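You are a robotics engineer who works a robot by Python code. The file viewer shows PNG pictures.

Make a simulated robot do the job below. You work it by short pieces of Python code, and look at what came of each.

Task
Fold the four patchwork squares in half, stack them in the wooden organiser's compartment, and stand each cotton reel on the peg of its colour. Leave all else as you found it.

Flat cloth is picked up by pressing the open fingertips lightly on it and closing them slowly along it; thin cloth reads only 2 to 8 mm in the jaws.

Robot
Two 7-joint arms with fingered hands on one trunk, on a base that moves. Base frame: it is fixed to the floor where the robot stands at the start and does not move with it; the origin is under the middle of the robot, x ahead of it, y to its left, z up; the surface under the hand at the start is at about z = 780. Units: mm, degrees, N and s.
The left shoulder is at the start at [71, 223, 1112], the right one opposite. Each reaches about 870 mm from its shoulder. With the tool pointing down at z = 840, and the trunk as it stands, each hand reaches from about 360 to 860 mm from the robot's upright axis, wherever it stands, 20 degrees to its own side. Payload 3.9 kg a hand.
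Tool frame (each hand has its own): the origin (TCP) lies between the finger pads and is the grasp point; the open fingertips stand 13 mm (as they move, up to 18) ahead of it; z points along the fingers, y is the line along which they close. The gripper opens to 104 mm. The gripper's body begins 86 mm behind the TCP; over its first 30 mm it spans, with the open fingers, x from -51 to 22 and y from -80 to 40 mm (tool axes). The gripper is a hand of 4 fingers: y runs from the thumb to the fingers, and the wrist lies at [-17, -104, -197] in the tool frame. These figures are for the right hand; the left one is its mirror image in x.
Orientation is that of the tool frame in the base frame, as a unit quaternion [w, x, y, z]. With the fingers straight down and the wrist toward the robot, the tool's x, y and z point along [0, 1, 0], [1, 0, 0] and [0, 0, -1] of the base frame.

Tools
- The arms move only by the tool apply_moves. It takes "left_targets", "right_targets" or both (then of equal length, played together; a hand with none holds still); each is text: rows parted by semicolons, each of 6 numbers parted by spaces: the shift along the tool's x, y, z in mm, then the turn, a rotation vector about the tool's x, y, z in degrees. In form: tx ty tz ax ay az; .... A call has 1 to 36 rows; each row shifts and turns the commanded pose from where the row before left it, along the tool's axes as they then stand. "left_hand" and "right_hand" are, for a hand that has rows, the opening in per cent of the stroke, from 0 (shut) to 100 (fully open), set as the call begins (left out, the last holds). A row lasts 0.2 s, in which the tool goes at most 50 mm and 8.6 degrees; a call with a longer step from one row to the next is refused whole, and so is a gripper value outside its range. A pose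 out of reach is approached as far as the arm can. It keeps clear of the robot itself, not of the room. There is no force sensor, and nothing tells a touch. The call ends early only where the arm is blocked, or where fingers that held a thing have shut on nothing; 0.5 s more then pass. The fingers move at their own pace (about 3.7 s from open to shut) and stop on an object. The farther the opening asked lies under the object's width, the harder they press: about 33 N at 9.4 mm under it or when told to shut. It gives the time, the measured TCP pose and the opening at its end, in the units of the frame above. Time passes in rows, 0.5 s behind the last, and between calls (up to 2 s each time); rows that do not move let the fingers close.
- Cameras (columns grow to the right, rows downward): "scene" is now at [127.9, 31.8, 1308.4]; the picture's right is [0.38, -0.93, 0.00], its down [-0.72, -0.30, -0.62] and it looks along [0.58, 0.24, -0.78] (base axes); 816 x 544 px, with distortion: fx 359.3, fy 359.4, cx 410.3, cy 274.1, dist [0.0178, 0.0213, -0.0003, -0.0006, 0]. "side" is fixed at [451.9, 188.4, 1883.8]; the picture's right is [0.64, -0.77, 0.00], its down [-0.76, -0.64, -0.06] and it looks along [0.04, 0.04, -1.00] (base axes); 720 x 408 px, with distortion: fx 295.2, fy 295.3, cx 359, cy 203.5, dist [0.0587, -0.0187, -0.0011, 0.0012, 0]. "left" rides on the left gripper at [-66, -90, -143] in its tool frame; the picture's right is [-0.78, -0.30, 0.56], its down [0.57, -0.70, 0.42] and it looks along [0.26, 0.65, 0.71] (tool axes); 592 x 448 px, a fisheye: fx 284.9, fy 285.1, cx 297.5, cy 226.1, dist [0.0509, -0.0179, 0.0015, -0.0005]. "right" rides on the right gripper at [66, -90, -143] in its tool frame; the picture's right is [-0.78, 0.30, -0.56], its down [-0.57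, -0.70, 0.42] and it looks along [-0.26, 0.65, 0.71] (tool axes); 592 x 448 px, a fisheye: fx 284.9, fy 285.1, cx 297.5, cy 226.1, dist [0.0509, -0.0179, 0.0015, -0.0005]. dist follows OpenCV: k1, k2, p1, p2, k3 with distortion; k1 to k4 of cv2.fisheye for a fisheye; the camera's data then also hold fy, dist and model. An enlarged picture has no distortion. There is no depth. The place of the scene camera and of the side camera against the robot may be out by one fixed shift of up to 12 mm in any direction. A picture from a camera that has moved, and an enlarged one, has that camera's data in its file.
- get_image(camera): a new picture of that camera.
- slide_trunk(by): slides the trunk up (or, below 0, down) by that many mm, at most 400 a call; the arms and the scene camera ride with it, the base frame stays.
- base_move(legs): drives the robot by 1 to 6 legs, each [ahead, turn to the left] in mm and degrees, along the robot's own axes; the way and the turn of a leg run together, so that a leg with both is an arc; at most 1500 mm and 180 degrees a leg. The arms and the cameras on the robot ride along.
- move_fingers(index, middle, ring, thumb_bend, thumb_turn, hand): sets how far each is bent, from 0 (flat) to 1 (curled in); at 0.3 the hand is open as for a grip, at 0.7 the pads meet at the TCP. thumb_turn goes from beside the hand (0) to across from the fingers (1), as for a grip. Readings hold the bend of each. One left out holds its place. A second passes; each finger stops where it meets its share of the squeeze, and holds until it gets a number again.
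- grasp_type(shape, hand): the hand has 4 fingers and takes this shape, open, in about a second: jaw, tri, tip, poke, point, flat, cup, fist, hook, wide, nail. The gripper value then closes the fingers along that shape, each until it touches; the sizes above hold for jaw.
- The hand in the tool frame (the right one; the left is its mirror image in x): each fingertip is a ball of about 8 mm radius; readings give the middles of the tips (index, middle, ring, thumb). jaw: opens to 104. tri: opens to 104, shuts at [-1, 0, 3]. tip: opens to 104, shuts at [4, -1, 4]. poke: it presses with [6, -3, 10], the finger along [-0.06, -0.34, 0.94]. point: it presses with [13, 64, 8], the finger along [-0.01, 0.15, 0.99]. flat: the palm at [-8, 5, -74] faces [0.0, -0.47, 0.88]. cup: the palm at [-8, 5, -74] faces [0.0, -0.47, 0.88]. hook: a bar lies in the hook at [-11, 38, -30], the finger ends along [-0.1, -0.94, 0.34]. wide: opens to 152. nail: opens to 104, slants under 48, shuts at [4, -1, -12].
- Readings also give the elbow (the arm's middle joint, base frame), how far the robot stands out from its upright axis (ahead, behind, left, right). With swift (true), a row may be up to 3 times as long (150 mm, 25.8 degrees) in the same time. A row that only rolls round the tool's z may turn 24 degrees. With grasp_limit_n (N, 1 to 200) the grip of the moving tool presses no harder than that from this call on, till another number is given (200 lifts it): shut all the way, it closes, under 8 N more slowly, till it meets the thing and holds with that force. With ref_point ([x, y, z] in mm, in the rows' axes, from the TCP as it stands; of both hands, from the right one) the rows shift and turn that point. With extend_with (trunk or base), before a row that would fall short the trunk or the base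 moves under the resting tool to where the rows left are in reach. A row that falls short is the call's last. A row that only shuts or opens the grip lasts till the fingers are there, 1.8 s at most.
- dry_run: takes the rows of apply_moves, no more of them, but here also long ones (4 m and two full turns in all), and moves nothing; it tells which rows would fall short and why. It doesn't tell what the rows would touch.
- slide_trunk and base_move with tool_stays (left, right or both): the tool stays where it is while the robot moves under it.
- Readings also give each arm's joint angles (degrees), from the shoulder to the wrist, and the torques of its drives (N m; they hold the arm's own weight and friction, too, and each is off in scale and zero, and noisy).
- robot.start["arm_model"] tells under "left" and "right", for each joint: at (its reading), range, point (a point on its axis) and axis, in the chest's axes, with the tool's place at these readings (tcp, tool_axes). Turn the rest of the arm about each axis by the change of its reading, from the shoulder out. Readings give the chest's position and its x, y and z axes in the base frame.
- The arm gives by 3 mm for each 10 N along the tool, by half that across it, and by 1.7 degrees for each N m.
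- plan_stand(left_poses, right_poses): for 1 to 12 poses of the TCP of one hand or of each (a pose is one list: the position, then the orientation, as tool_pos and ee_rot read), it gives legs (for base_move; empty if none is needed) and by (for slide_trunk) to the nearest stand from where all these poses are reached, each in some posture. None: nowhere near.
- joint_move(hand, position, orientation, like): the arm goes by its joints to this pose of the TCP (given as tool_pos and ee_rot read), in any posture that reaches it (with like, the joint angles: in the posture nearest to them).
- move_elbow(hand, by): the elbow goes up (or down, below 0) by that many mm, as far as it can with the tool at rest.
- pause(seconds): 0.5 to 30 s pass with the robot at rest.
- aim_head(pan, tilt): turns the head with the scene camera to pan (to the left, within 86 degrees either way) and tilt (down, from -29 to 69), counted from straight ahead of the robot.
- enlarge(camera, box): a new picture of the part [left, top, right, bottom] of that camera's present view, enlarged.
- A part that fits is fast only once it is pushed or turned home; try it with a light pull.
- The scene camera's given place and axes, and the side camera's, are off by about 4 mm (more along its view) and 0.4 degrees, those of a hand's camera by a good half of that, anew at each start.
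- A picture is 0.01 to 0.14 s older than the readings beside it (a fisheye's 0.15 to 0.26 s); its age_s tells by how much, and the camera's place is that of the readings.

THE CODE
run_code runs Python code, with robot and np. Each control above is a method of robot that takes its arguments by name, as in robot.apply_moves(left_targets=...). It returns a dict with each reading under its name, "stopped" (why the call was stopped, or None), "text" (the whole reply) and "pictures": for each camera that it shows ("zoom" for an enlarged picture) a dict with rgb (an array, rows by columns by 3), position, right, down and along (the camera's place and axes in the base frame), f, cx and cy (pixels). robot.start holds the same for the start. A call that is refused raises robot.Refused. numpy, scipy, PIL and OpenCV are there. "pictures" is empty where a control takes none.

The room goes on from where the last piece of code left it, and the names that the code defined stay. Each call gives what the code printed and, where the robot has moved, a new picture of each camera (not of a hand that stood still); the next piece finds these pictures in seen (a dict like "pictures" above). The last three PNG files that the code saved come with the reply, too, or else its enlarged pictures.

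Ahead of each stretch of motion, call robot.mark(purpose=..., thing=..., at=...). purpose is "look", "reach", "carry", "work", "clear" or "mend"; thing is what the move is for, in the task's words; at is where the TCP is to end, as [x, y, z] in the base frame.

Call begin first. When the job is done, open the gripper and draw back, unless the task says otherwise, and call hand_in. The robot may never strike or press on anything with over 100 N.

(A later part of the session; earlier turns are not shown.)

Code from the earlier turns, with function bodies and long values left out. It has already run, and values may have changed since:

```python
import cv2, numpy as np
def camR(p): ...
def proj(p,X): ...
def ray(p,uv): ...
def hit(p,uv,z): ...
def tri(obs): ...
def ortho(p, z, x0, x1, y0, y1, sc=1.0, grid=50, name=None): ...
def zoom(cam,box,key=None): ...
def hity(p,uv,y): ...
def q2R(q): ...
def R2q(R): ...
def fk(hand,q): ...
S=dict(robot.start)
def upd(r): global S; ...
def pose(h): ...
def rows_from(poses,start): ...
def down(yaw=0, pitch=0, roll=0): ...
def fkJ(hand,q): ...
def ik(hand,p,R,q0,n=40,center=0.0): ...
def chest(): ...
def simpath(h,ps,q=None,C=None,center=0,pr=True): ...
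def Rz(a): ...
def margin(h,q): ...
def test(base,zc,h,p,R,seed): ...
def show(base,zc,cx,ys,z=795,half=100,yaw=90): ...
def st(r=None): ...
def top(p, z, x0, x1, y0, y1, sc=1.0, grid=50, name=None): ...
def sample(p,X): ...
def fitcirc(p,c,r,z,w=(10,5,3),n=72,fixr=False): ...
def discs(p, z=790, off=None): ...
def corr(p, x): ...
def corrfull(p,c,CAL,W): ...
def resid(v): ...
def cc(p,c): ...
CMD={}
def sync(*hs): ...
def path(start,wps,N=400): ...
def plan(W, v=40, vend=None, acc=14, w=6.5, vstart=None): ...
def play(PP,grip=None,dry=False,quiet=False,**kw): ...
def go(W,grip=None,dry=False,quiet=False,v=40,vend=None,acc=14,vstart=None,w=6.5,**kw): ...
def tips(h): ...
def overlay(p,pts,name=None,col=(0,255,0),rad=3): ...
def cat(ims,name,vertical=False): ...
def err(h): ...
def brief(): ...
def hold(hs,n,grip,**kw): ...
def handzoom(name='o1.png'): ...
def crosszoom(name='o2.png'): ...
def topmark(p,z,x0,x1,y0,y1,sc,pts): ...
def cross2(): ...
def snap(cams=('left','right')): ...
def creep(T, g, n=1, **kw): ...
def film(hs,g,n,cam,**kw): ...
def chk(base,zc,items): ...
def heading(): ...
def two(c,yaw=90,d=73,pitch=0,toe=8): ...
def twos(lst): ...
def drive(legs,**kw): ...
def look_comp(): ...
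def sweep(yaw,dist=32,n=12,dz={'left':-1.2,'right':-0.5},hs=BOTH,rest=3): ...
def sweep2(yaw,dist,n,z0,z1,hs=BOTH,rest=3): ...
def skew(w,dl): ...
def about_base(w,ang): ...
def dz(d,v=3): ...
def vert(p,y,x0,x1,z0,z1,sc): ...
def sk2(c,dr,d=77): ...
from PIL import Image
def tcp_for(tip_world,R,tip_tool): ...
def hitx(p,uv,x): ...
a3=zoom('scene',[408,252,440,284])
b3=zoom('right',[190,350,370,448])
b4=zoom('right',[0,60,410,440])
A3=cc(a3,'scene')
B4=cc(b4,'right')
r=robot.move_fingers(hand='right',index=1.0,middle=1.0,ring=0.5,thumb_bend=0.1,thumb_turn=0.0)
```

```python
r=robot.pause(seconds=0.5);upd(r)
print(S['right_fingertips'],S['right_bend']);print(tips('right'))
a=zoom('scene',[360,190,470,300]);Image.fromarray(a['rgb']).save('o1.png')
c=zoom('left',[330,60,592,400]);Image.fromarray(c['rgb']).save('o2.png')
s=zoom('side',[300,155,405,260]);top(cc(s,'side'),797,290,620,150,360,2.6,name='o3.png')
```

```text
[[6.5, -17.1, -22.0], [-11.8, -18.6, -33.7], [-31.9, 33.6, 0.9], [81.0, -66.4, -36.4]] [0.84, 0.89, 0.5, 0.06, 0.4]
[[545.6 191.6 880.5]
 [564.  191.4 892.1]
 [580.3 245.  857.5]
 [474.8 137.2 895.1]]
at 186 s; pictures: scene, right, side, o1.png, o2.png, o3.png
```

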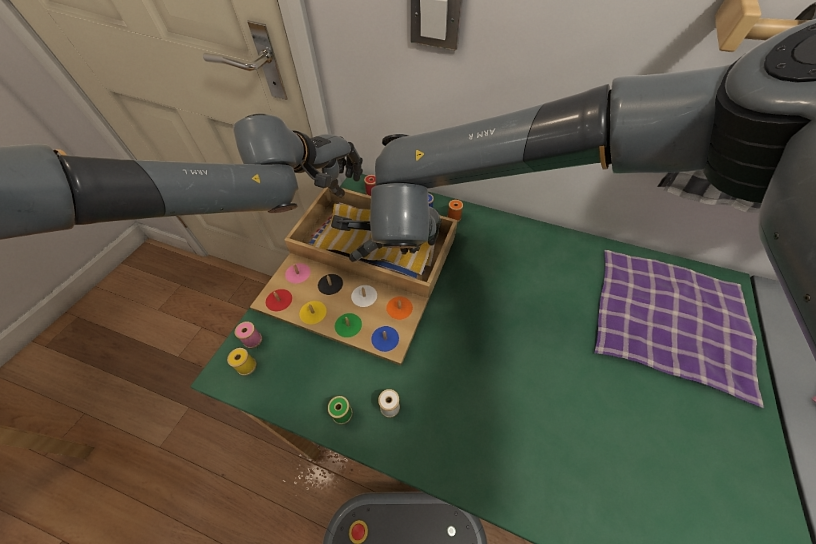

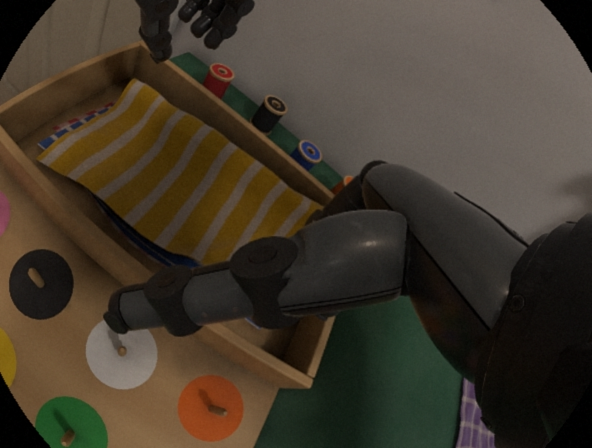

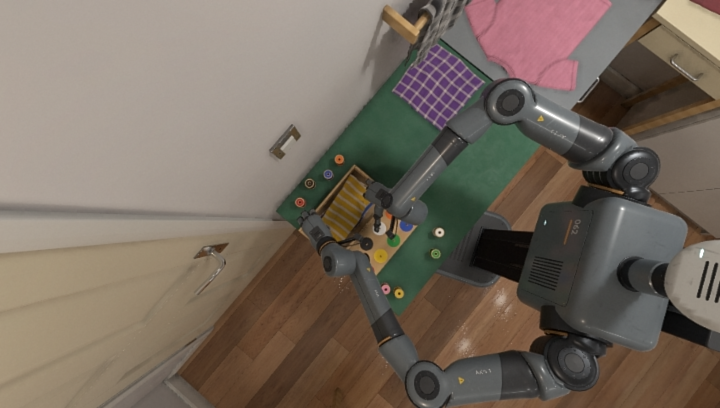

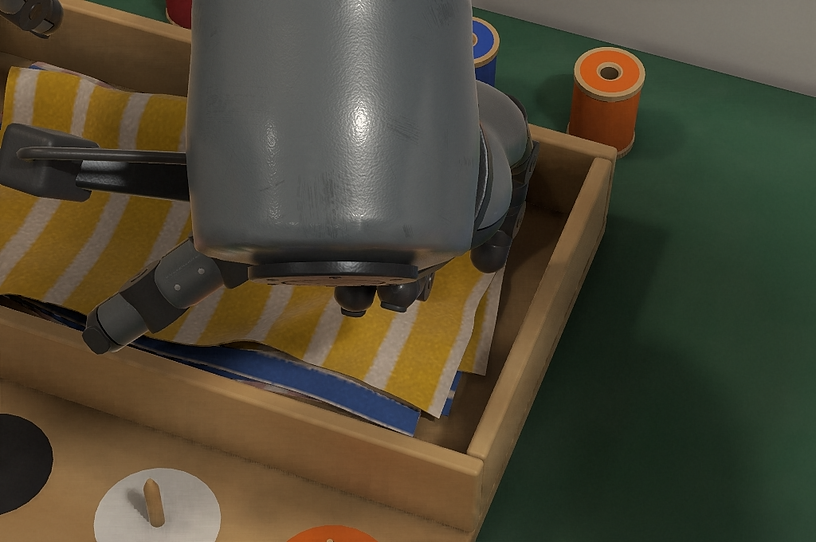

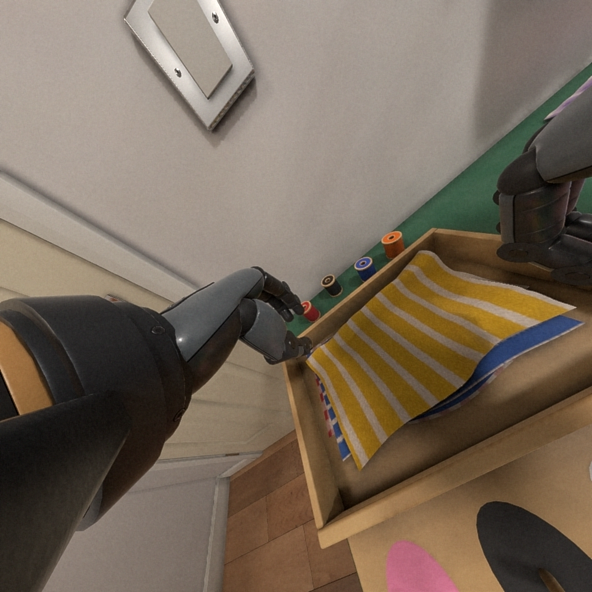

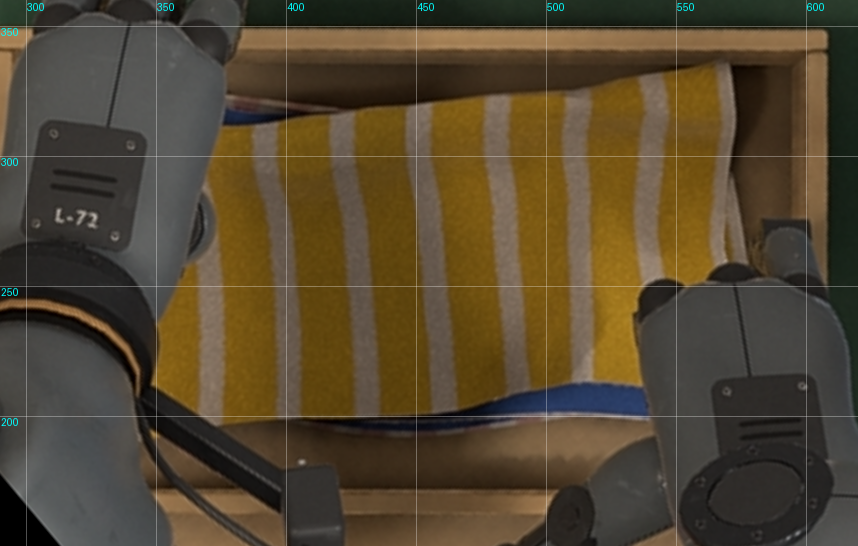

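```python
A=cc(a,'scene');print('ring proj',proj(A,tips('right')[2]),'corner now',hit(A,(485,375),794),hit(A,(439,418),797))
r=robot.move_fingers(hand='right',index=0.84,middle=0.80);upd(r);print(S['right_fingertips'],S['right_bend'])
th_=tips('right')[3];print('thumb z at the end',th_[2]-(858-797))
if th_[2]-(858-797)>848:
    go({'right':[(np.array([552,208.,830]),down(94)),(np.array([552,208.,806]),down(94))]},v=16,vend=4)
    print(tips('right'))
a=zoom('scene',[400,235,450,285]);Image.fromarray(a['rgb']).save('o1.png')
c=zoom('left',[500,150,592,300]);Image.fromarray(c['rgb']).save('o2.png')
b=zoom('right',[200,220,400,420]);Image.fromarray(b['rgb']).save('o3.png')
```

```text
ring proj [[492.3 253.9]] corner now [584.4 233.9 794. ] [574.7 204.4 797. ]
[[5.2, -14.8, -23.6], [-11.6, -8.8, -16.2], [-31.9, 33.6, 0.9], [107.1, -45.5, -82.7]] [0.84, 0.8, 0.5, 0.01, 0.03]
thumb z at the end 880.5226166922363
t 187.7 stopped None base [745.3, -323.1, 111.3] chest [744.1, -325.7, 1202.2]
  left [371.7, 310.5, 894.0] z [0.03, 0.21, -0.98] yaw 82.1 w 31.0 elb [276.0, -150.0, 1197.0] q [76.4, 51.6, -98.6, 82.4, 47.8, -16.4, 54.5]
  right [552.5, 206.6, 805.9] z [-0.0, -0.0, -1.0] yaw 94.0 w 108.5 elb [851.1, 122.0, 1209.8] q [86.6, 31.1, -103.3, 84.6, -127.7, 64.0, -72.8]
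  err right [ 0.5 -1.4 -0.1] tips [[5.2, -14.8, -23.6], [-11.6, -8.8, -16.2], [-31.9, 33.6, 0.9], [108.3, -43.1, -86.4]]
[[548.4 191.5 829.5]
 [564.7 198.6 822.1]
 [582.  242.4 804.9]
 [447.7 156.  892.5]]
at 188 s; pictures: scene, right, side, o1.png, o2.png, o3.png
```

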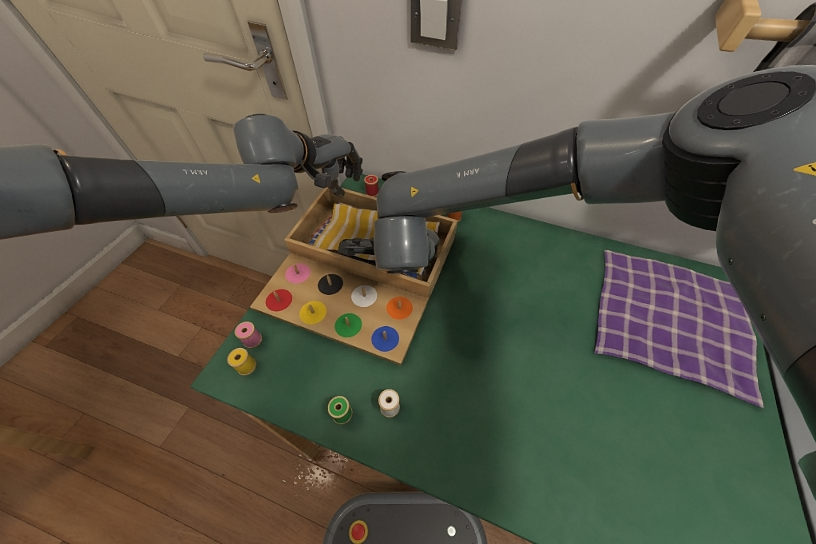

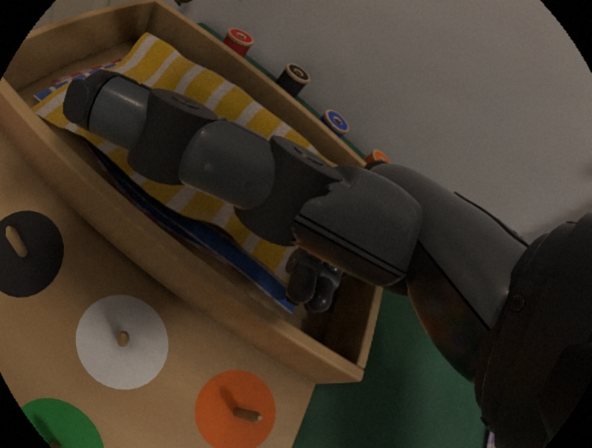

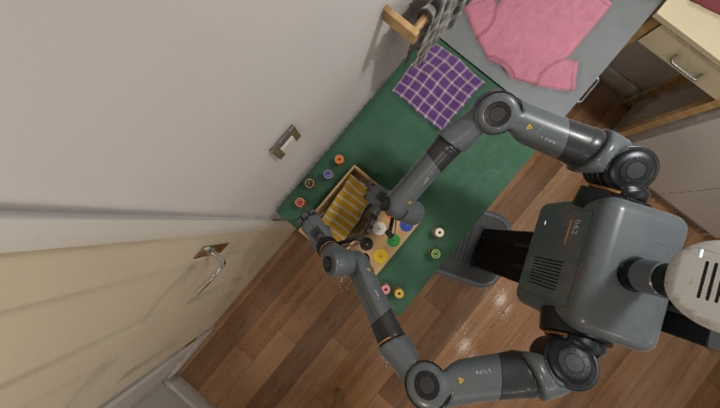

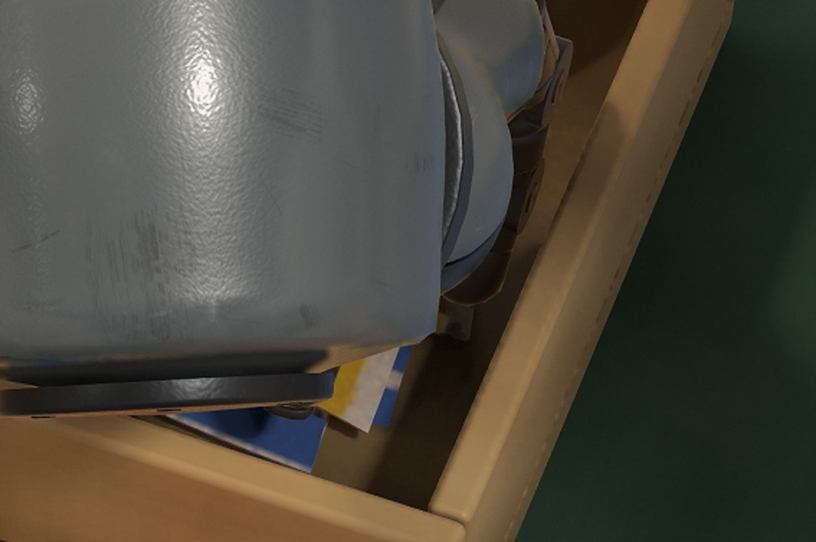

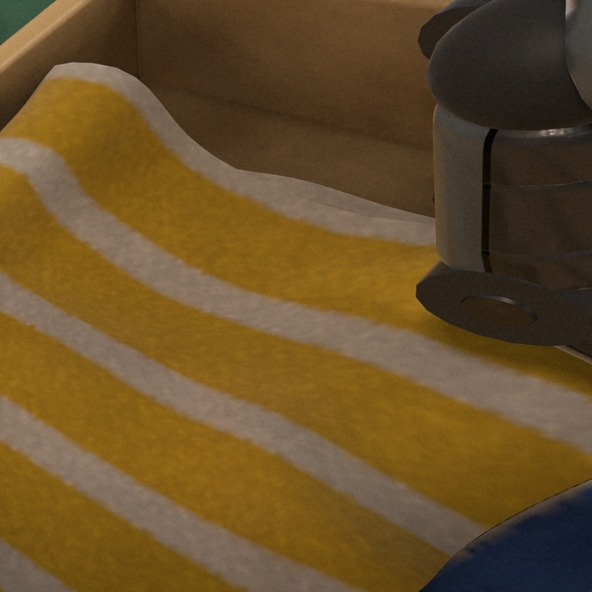

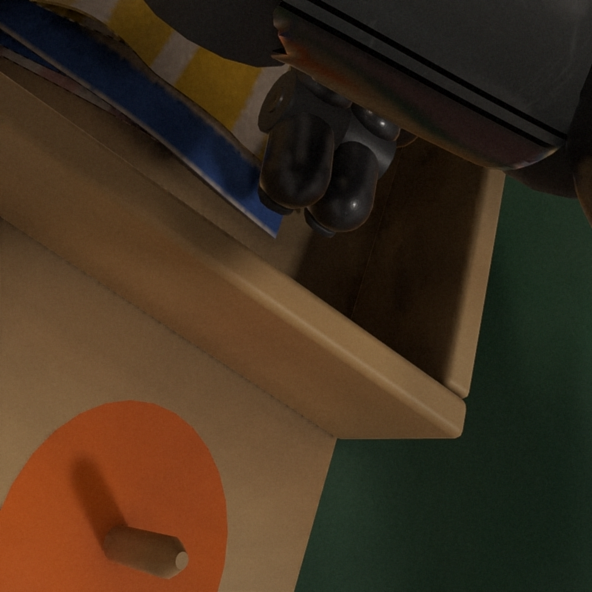

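```python
A=cc(a,'scene');print('ring seen',hit(A,(474,274),805),'corner',hit(A,(469,340),794))
go({'right':[(np.array([551.8,208.,796.0]),down(94))]},v=4,vend=2)
brief();print(tips('right'))
a=zoom('scene',[400,235,450,285]);Image.fromarray(a['rgb']).save('o1.png')
c=zoom('left',[500,150,592,300]);Image.fromarray(c['rgb']).save('o2.png')
```

```text
ring seen [582.6 240.3 805. ] corner [584.6 233.2 794. ]
t 188.6 stopped None base [745.3, -323.1, 111.3] chest [744.5, -326.6, 1201.9]
  left [371.9, 310.1, 894.6] z [0.03, 0.21, -0.98] yaw 82.1 w 31.0 elb [276.0, -150.0, 1197.0] q [76.4, 51.6, -98.6, 82.4, 47.8, -16.4, 54.5]
  right [552.5, 206.8, 798.4] z [-0.0, 0.0, -1.0] yaw 94.0 w 108.5 elb [848.0, 121.3, 1205.0] q [85.8, 30.2, -103.7, 83.5, -128.5, 63.6, -72.4]
  err right [ 0.7 -1.2  2.4] tips [[5.2, -14.8, -23.6], [-11.6, -8.8, -16.2], [-31.4, 33.9, 0.2], [108.3, -43.1, -86.4]]
left cmd [372. 311. 894.] err [-0.1 -0.9  0.6] w 31.0 bend [0.58, 0.58, 0.58, 0.57, 1.0] tq [18.09, 5.62, 8.85, -1.44, -0.73, 0.58, -0.01] tipz [3.9, 4.0, -0.4, 3.2]
right cmd [551.8 208.  796. ] err [ 0.7 -1.2  2.4] w 108.5 bend [0.84, 0.8, 0.5, 0.04, 0.0] tq [15.45, 3.96, 5.9, -0.62, 0.11, 0.03, 0.13] tipz [-23.6, -16.2, 0.2, -86.4]
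[[548.4 191.6 821.9]
 [564.7 198.8 814.6]
 [581.5 242.8 798.3]
 [447.5 155.9 884.6]]
at 189 s; pictures: scene, right, side, o1.png, o2.png
```

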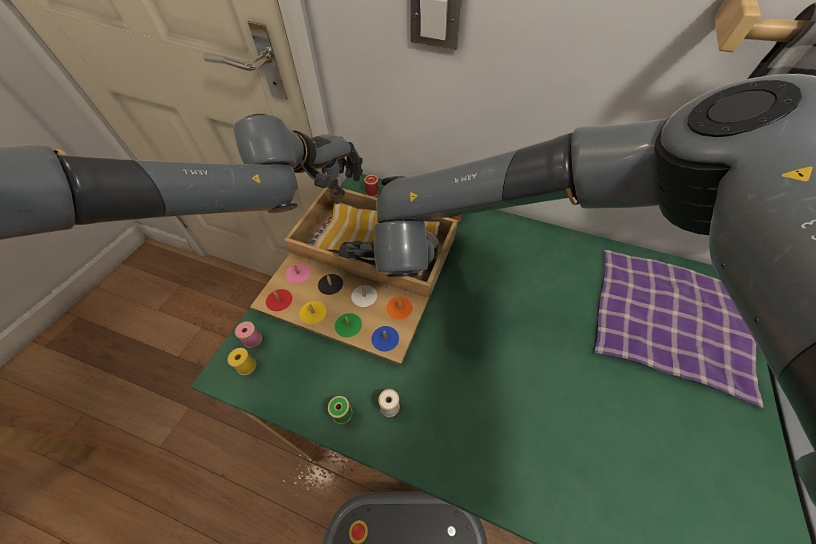

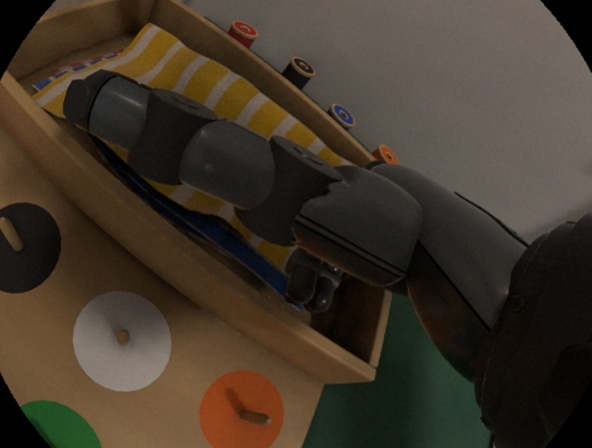

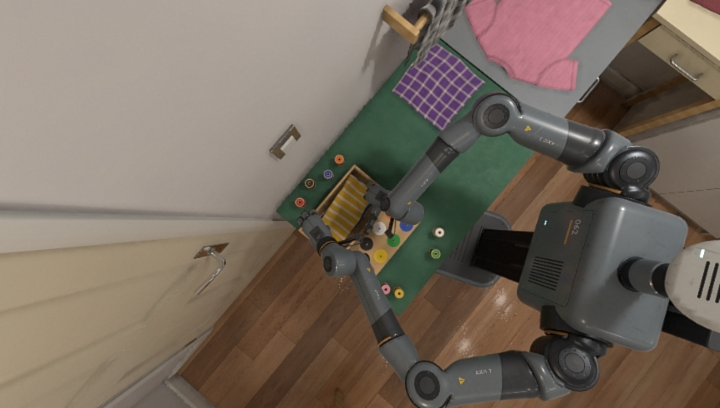

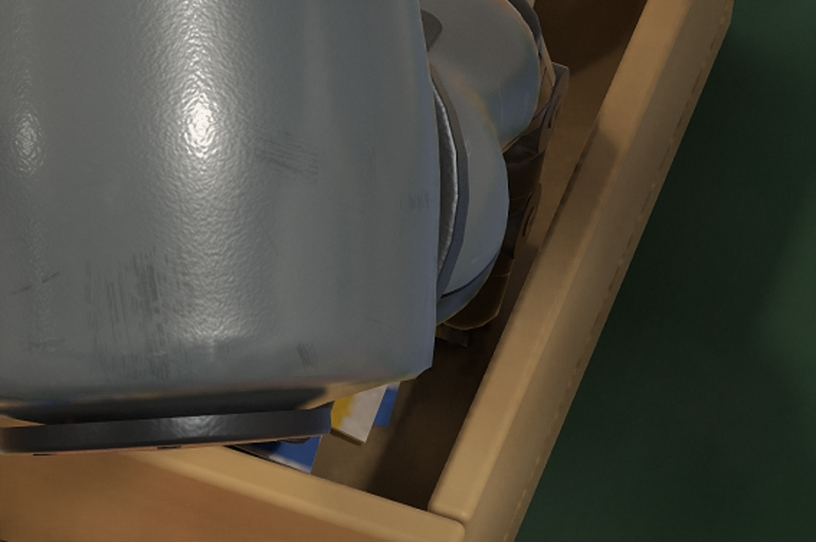

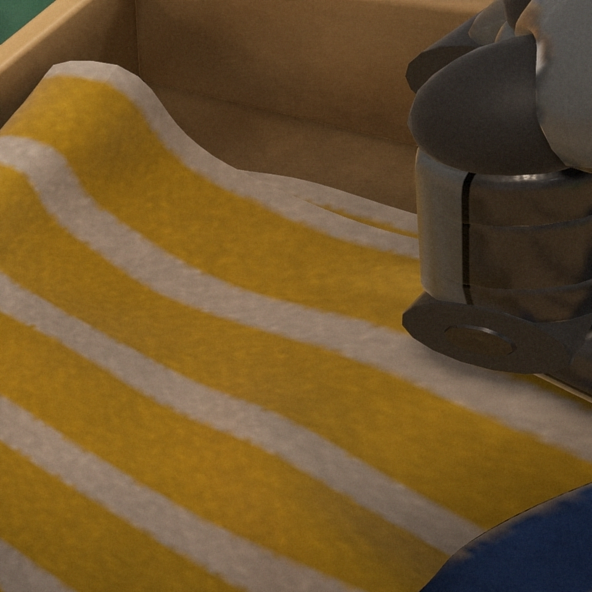

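```python
r=robot.move_fingers(hand='right',ring=0.63);upd(r);brief();print(tips('right'))
a=zoom('scene',[400,235,450,285]);Image.fromarray(a['rgb']).save('o1.png')
c=zoom('left',[500,150,592,300]);Image.fromarray(c['rgb']).save('o2.png')
b=zoom('right',[200,220,400,420]);Image.fromarray(b['rgb']).save('o3.png')
```

```text
left cmd [372. 311. 894.] err [-0.1 -1.1  0.6] w 31.0 bend [0.58, 0.58, 0.58, 0.57, 1.0] tq [18.96, 6.27, 9.02, -1.0, -0.67, 0.52, 0.01] tipz [3.9, 4.0, -0.4, 3.2]
right cmd [551.8 208.  796. ] err [ 0.9 -1.   2.1] w 108.5 bend [0.84, 0.8, 0.62, 0.04, 0.0] tq [14.78, 3.71, 5.91, -0.32, 0.57, -0.32, 0.12] tipz [-23.6, -16.2, 0.5, -86.4]
[[548.5 191.7 821.6]
 [564.9 198.9 814.3]
 [582.3 226.9 797.8]
 [447.5 155.9 884. ]]
at 190 s; pictures: scene, side, o1.png, o2.png, o3.png
```

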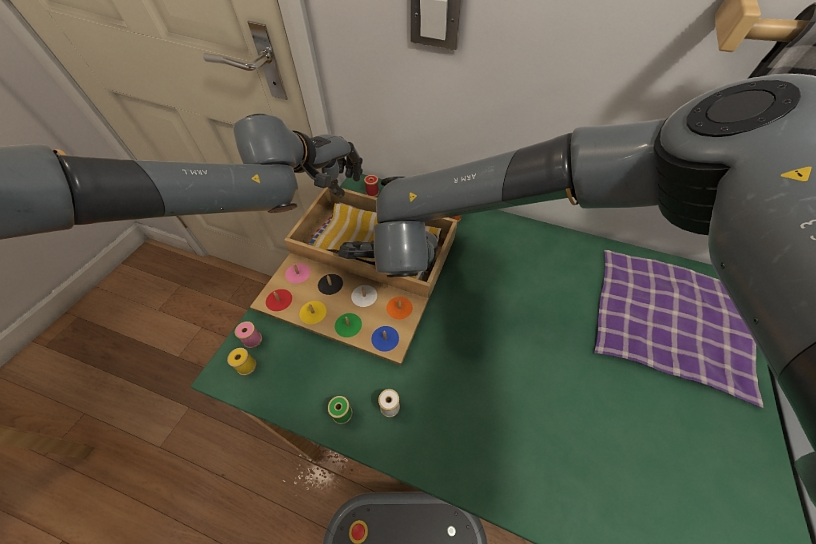

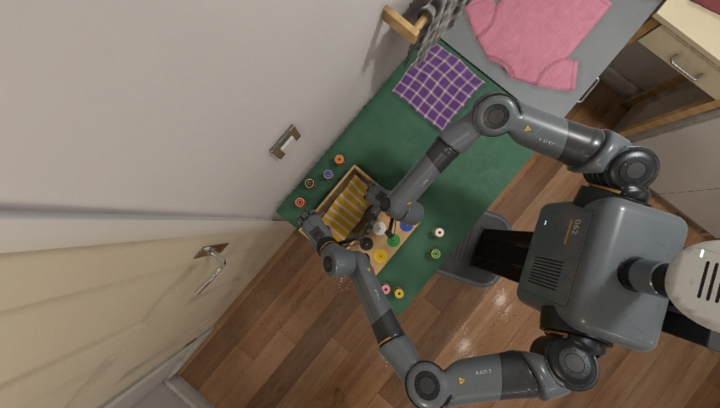

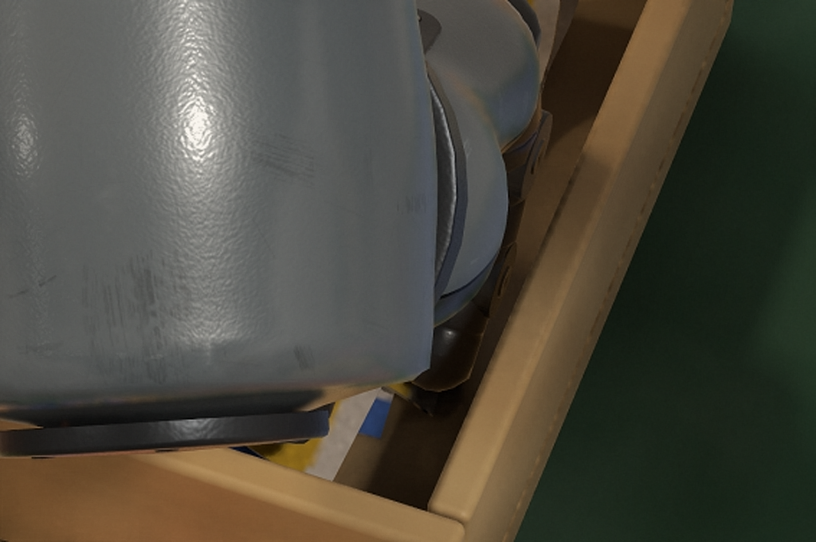

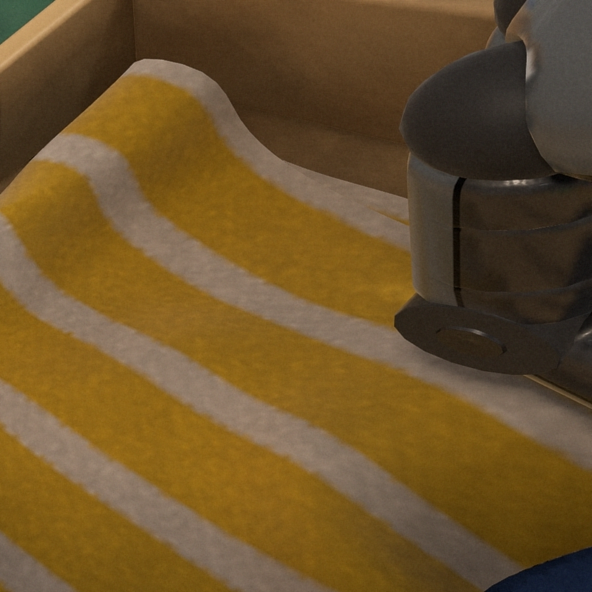

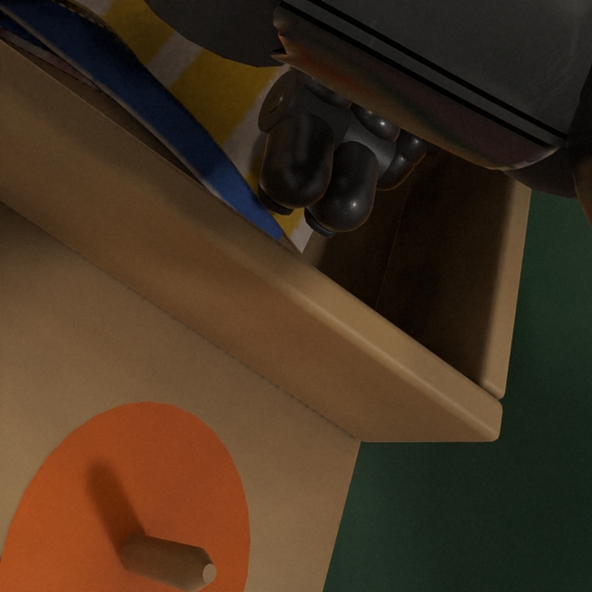

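```python
r=robot.move_fingers(hand='right',ring=0.69,index=1.0,middle=1.0);upd(r);print(S['right_fingertips'],err('right'))
p0=CMD['right'][0]
play({'right':[(p0+np.array([-0.1*k,-2.5*k,0.3]),down(94)) for k in range(1,7)]})
brief();print(tips('right'))
a=zoom('scene',[380,225,450,295]);Image.fromarray(a['rgb']).save('o1.png')
c=zoom('left',[480,150,592,330]);Image.fromarray(c['rgb']).save('o2.png')
s=zoom('side',[300,155,405,260]);top(cc(s,'side'),797,290,620,150,360,2.6,name='o3.png')
```

```text
[[6.4, -16.3, -41.8], [-11.3, -17.1, -43.3], [-29.7, 8.4, 0.0], [108.3, -43.1, -86.4]] [ 0.8 -1.6  1.7]
t 192.4 stopped None base [745.3, -323.1, 111.3] chest [744.4, -326.3, 1201.8]
  left [371.8, 310.0, 894.6] z [0.03, 0.21, -0.98] yaw 82.1 w 31.0 elb [276.0, -150.0, 1197.0] q [76.4, 51.7, -98.5, 82.5, 47.8, -16.4, 54.5]
  right [551.9, 192.0, 798.0] z [-0.0, 0.0, -1.0] yaw 94.0 w 96.0 elb [844.9, 119.9, 1205.0] q [86.1, 29.8, -103.8, 85.7, -129.0, 65.1, -70.3]
  err right [ 0.7 -1.   1.7] tips [[8.1, -4.3, -55.6], [-11.7, -7.7, -55.8], [-29.7, 8.4, 0.0], [108.3, -43.1, -86.4]]
left cmd [372. 311. 894.] err [-0.2 -1.   0.6] w 31.0 bend [0.58, 0.58, 0.58, 0.57, 1.0] tq [18.62, 5.99, 9.12, -1.1, -0.71, 0.53, 0.01] tipz [3.9, 4.0, -0.4, 3.2]
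right cmd [551.2 193.  796.3] err [ 0.7 -1.   1.7] w 96.0 bend [1.0, 1.0, 0.7, 0.04, 0.0] tq [16.02, 3.54, 5.92, -0.44, 0.28, -0.04, 0.14] tipz [-55.6, -55.8, 0.0, -86.4]
[[544.1 187.  853.6]
 [564.1 185.  853.8]
 [580.9 202.5 798. ]
 [446.9 141.3 884.3]]
at 192 s; pictures: scene, right, side, o1.png, o2.png, o3.png
```

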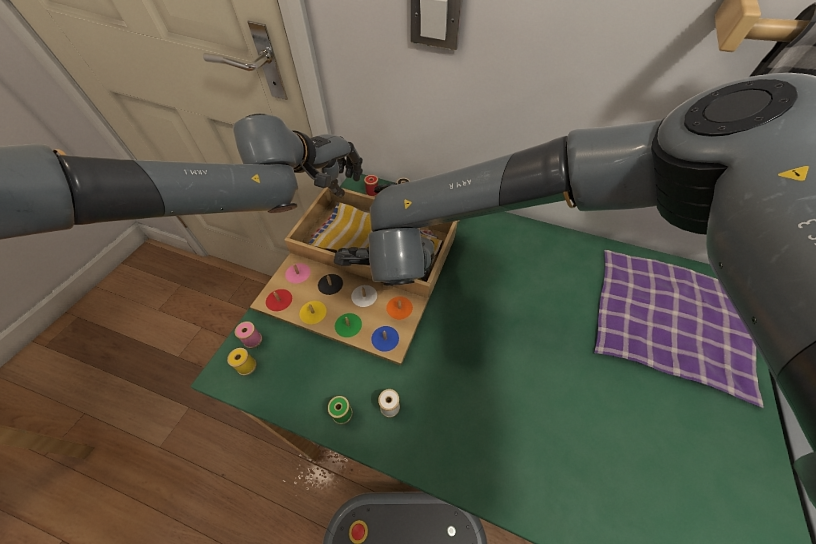

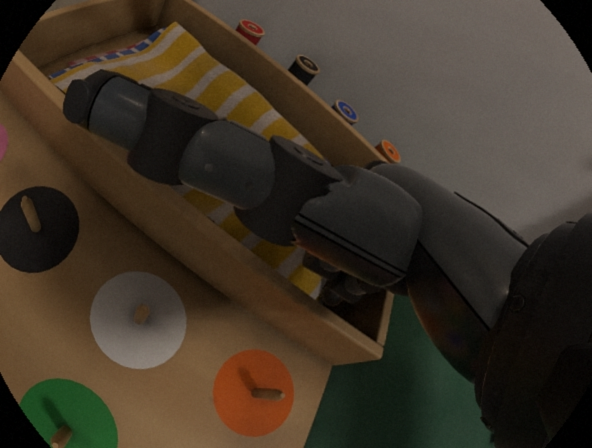

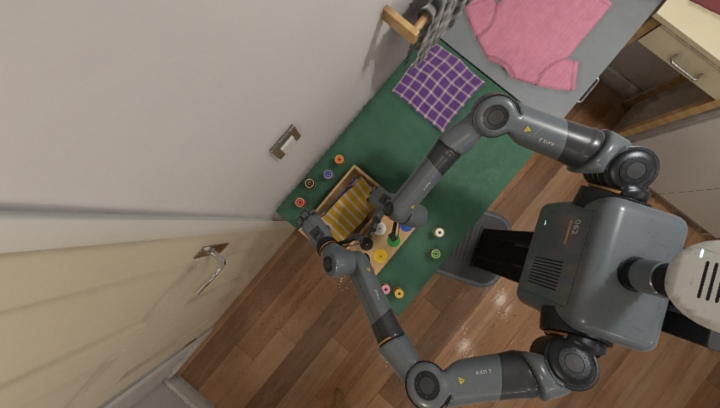

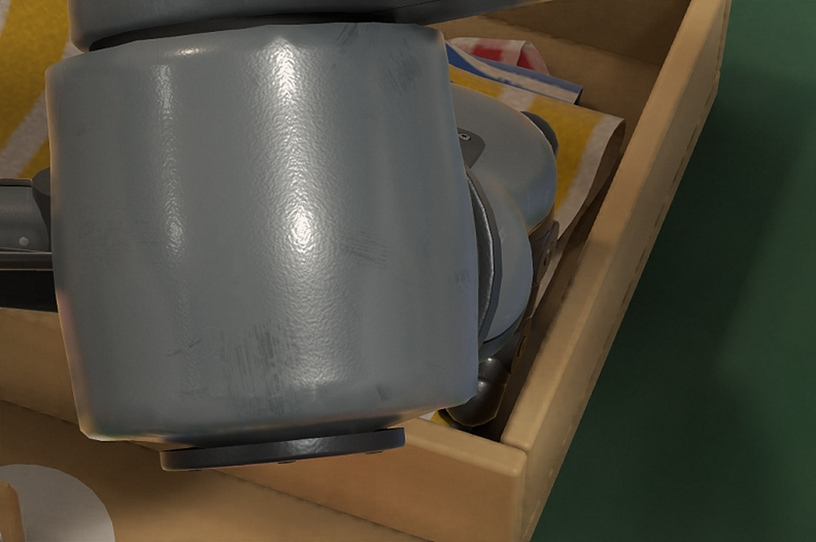

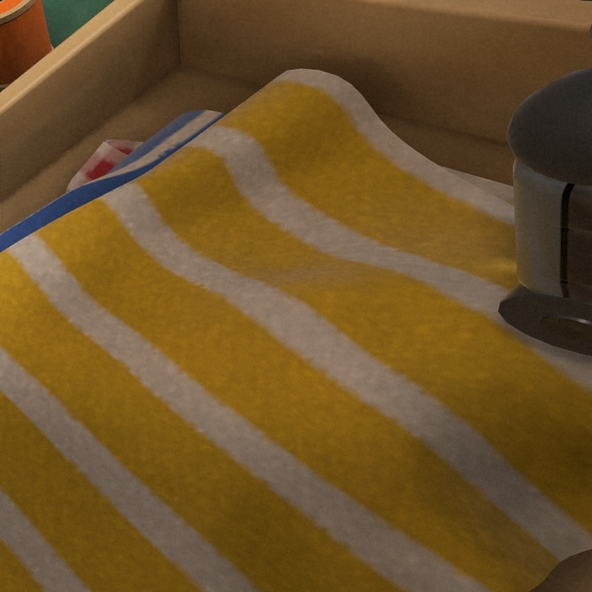

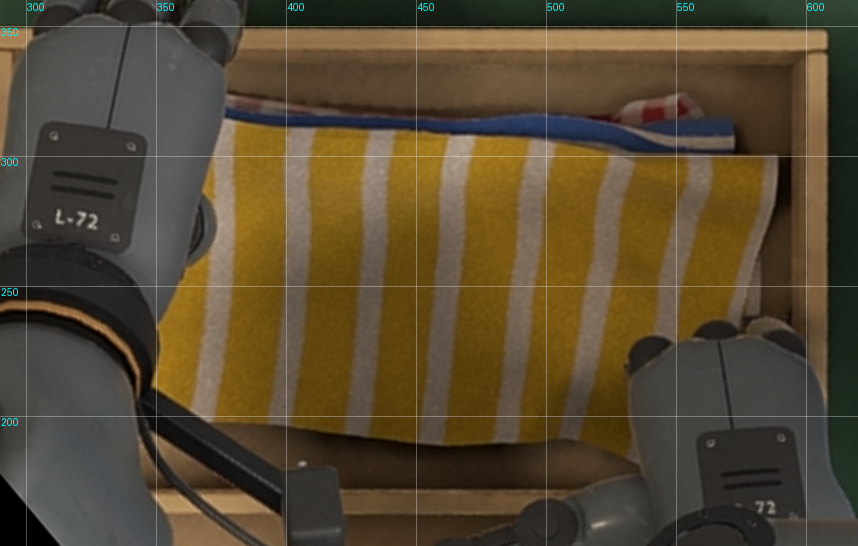

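```python
p0=CMD['right'][0]
play({'right':[(p0+np.array([-0.8*k,-2.4*k,0.0]),down(94)) for k in range(1,7)]})
brief();print(tips('right'))
b=zoom('right',[180,190,400,380]);Image.fromarray(b['rgb']).save('o1.png')
c=zoom('left',[480,150,592,400]);Image.fromarray(c['rgb']).save('o2.png')
s=zoom('side',[300,155,405,260]);top(cc(s,'side'),797,290,620,150,360,2.6,name='o3.png')
```

```text
t 194.1 stopped None base [745.2, -323.1, 111.3] chest [744.8, -325.1, 1202.0]
  left [372.4, 310.8, 893.9] z [0.03, 0.21, -0.98] yaw 82.1 w 31.0 elb [276.0, -150.0, 1197.0] q [76.4, 51.7, -98.5, 82.5, 47.8, -16.4, 54.5]
  right [548.0, 181.7, 798.4] z [-0.0, -0.0, -1.0] yaw 93.9 w 96.0 elb [840.9, 119.3, 1205.0] q [86.2, 28.9, -103.5, 86.5, -129.1, 66.4, -69.1]
  err right [1.6 3.1 2.1] tips [[8.1, -4.3, -55.6], [-10.9, -5.5, -56.5], [-29.7, 8.4, 0.0], [108.3, -43.1, -86.4]]
left cmd [372. 311. 894.] err [ 0.4 -0.2 -0.1] w 31.0 bend [0.58, 0.58, 0.58, 0.57, 1.0] tq [18.8, 5.52, 9.0, -1.09, -0.69, 0.52, 0.02] tipz [3.9, 4.0, -0.4, 3.2]
right cmd [546.4 178.6 796.3] err [1.6 3.1 2.1] w 96.0 bend [1.0, 1.0, 0.69, 0.04, 0.0] tq [12.98, -0.31, 7.13, 2.39, 1.59, -0.94, 0.02] tipz [-55.6, -56.5, 0.0, -86.4]
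[[540.4 176.9 854. ]
 [559.5 177.  854.9]
 [577.1 192.1 798.3]
 [443.2 131.3 885.2]]
at 194 s; pictures: scene, right, side, o1.png, o2.png, o3.png
```

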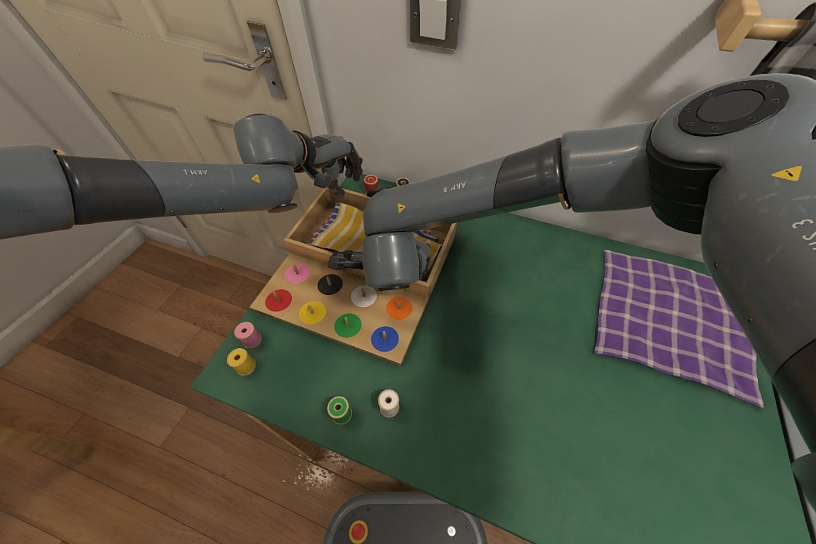

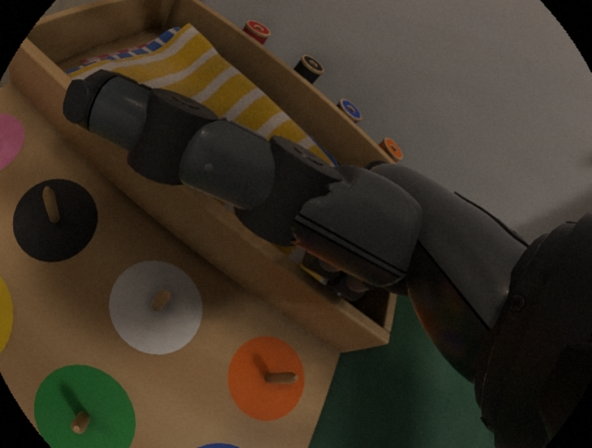

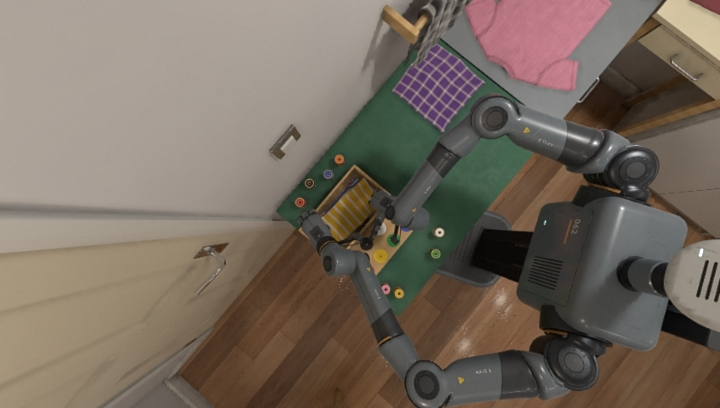

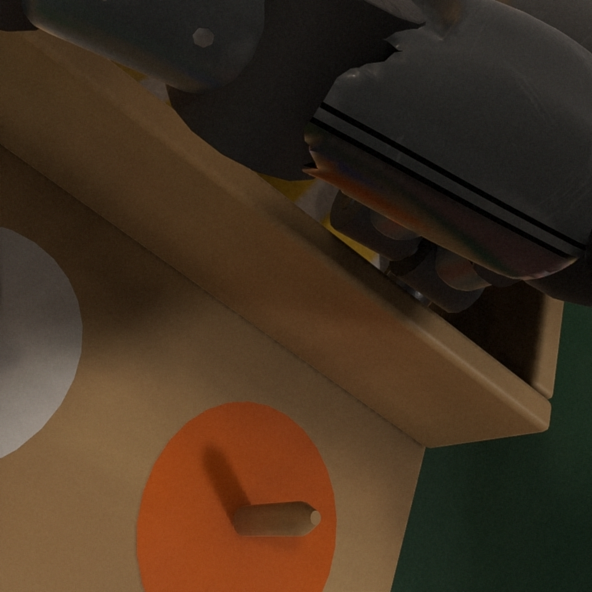

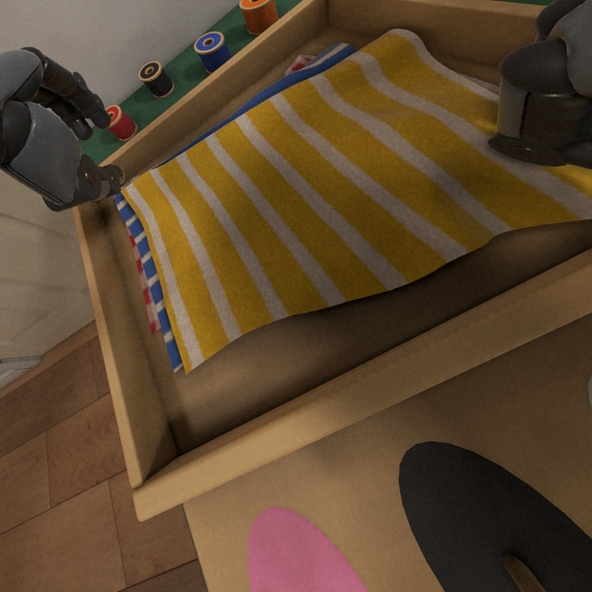

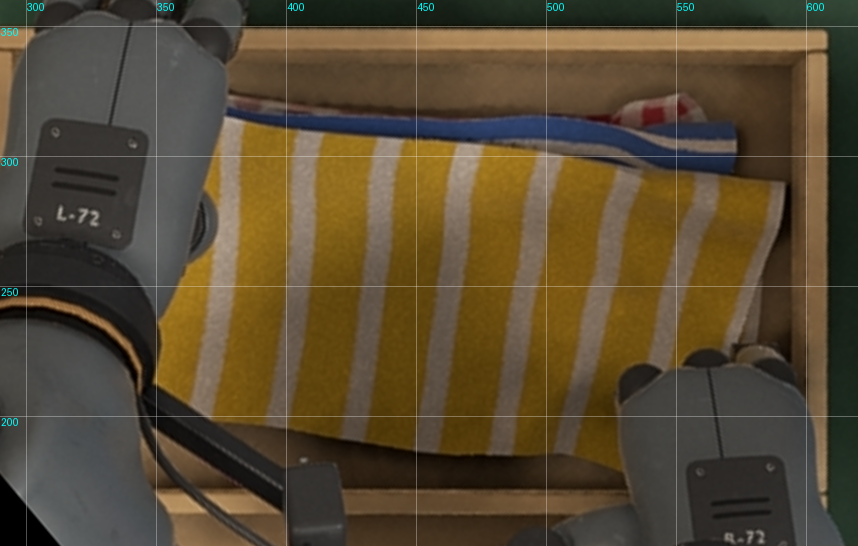

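```python
robot.mark(purpose='clear',thing='yellow patchwork square',at=[640,150,900])
go({'right':[(np.array([547,183.5,799.]),down(94)),(np.array([547,187,812.]),down(94)),(np.array([552,190,850.]),down(95)),(np.array([590,178,888.]),down(98)),(np.array([645,150,900.]),down(104))]},v=24,vend=6,vstart=3,acc=6)
s=zoom('side',[300,155,405,260]);top(cc(s,'side'),797,290,620,150,360,2.6,name='o1.png')
a=zoom('scene',[280,170,470,310]);Image.fromarray(a['rgb']).save('o2.png')
c=zoom('left',[480,150,592,400]);Image.fromarray(c['rgb']).save('o3.png')
```

```text
t 196.7 stopped None base [745.3, -323.1, 111.3] chest [744.7, -326.1, 1202.1]
  left [372.2, 310.0, 894.3] z [0.03, 0.21, -0.98] yaw 82.1 w 31.0 elb [276.0, -150.0, 1197.0] q [76.4, 51.7, -98.5, 82.5, 47.8, -16.4, 54.5]
  right [645.8, 148.5, 900.7] z [0.0, 0.0, -1.0] yaw 104.1 w 96.0 elb [961.0, 115.9, 1294.0] q [97.2, 56.8, -104.7, 119.9, -128.2, 65.4, -74.9]
  err right [ 0.8 -1.5  0.7] tips [[8.1, -4.3, -55.6], [-10.7, -7.0, -55.9], [-29.5, 9.7, -0.4], [108.3, -43.1, -86.4]]
at 197 s; pictures: scene, right, side, o1.png, o2.png, o3.png
```

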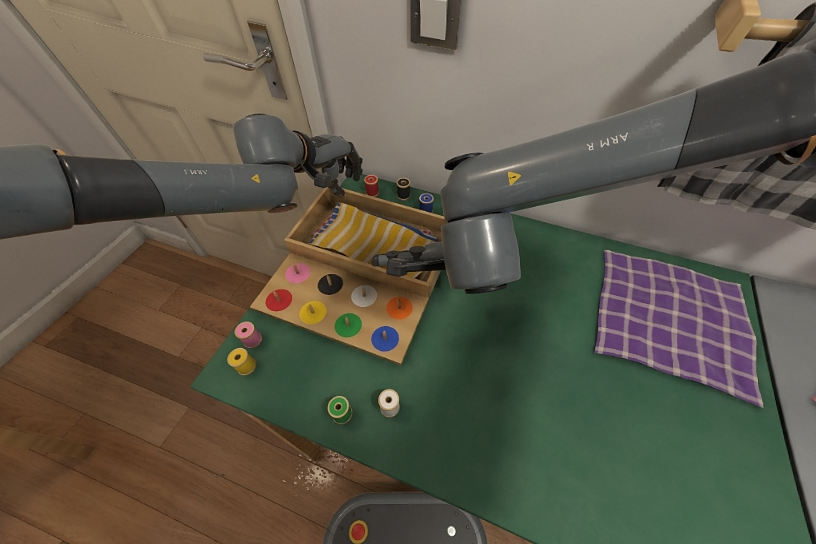

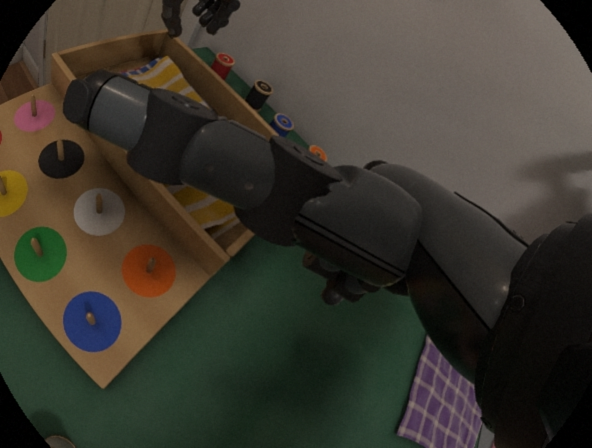

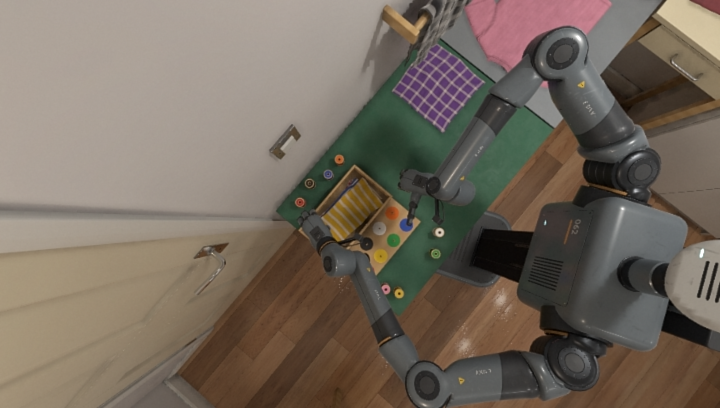

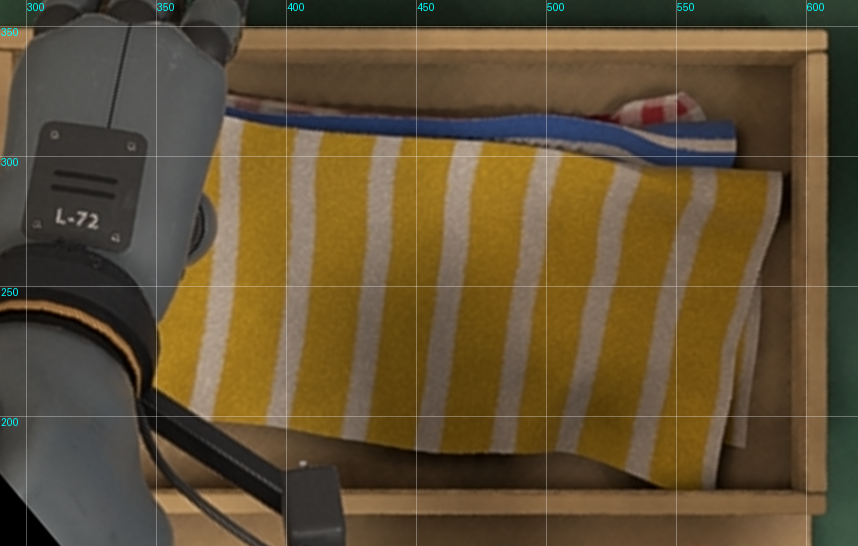

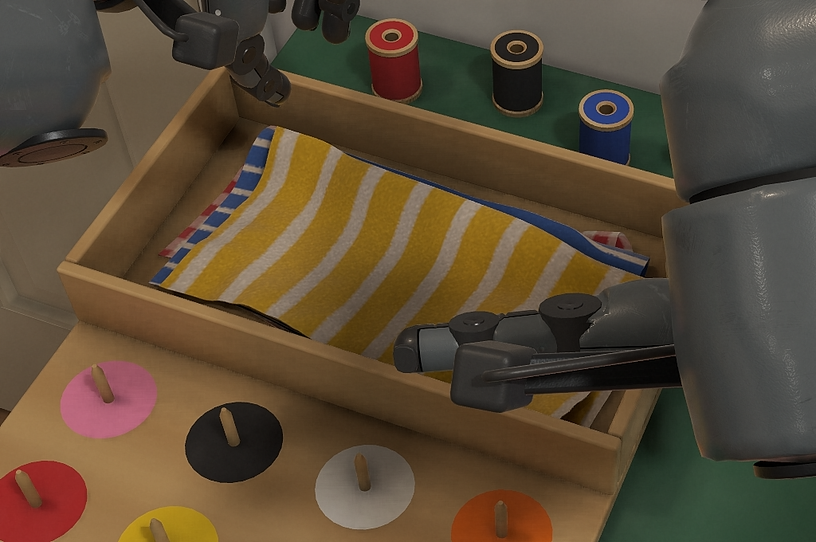

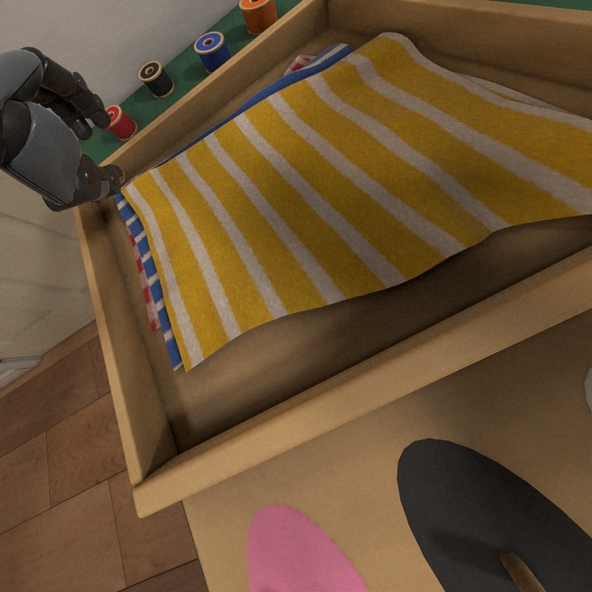

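```python
s=zoom('side',[365,185,395,210]);top(cc(s,'side'),795,520,610,150,230,9,grid=10,name='o1.png')
c=zoom('left',[540,250,592,400]);Image.fromarray(c['rgb']).save('o2.png')
a=zoom('scene',[395,255,445,295]);Image.fromarray(a['rgb']).save('o3.png')
```

```text
at 197 s; pictures: o1.png, o2.png, o3.png
```

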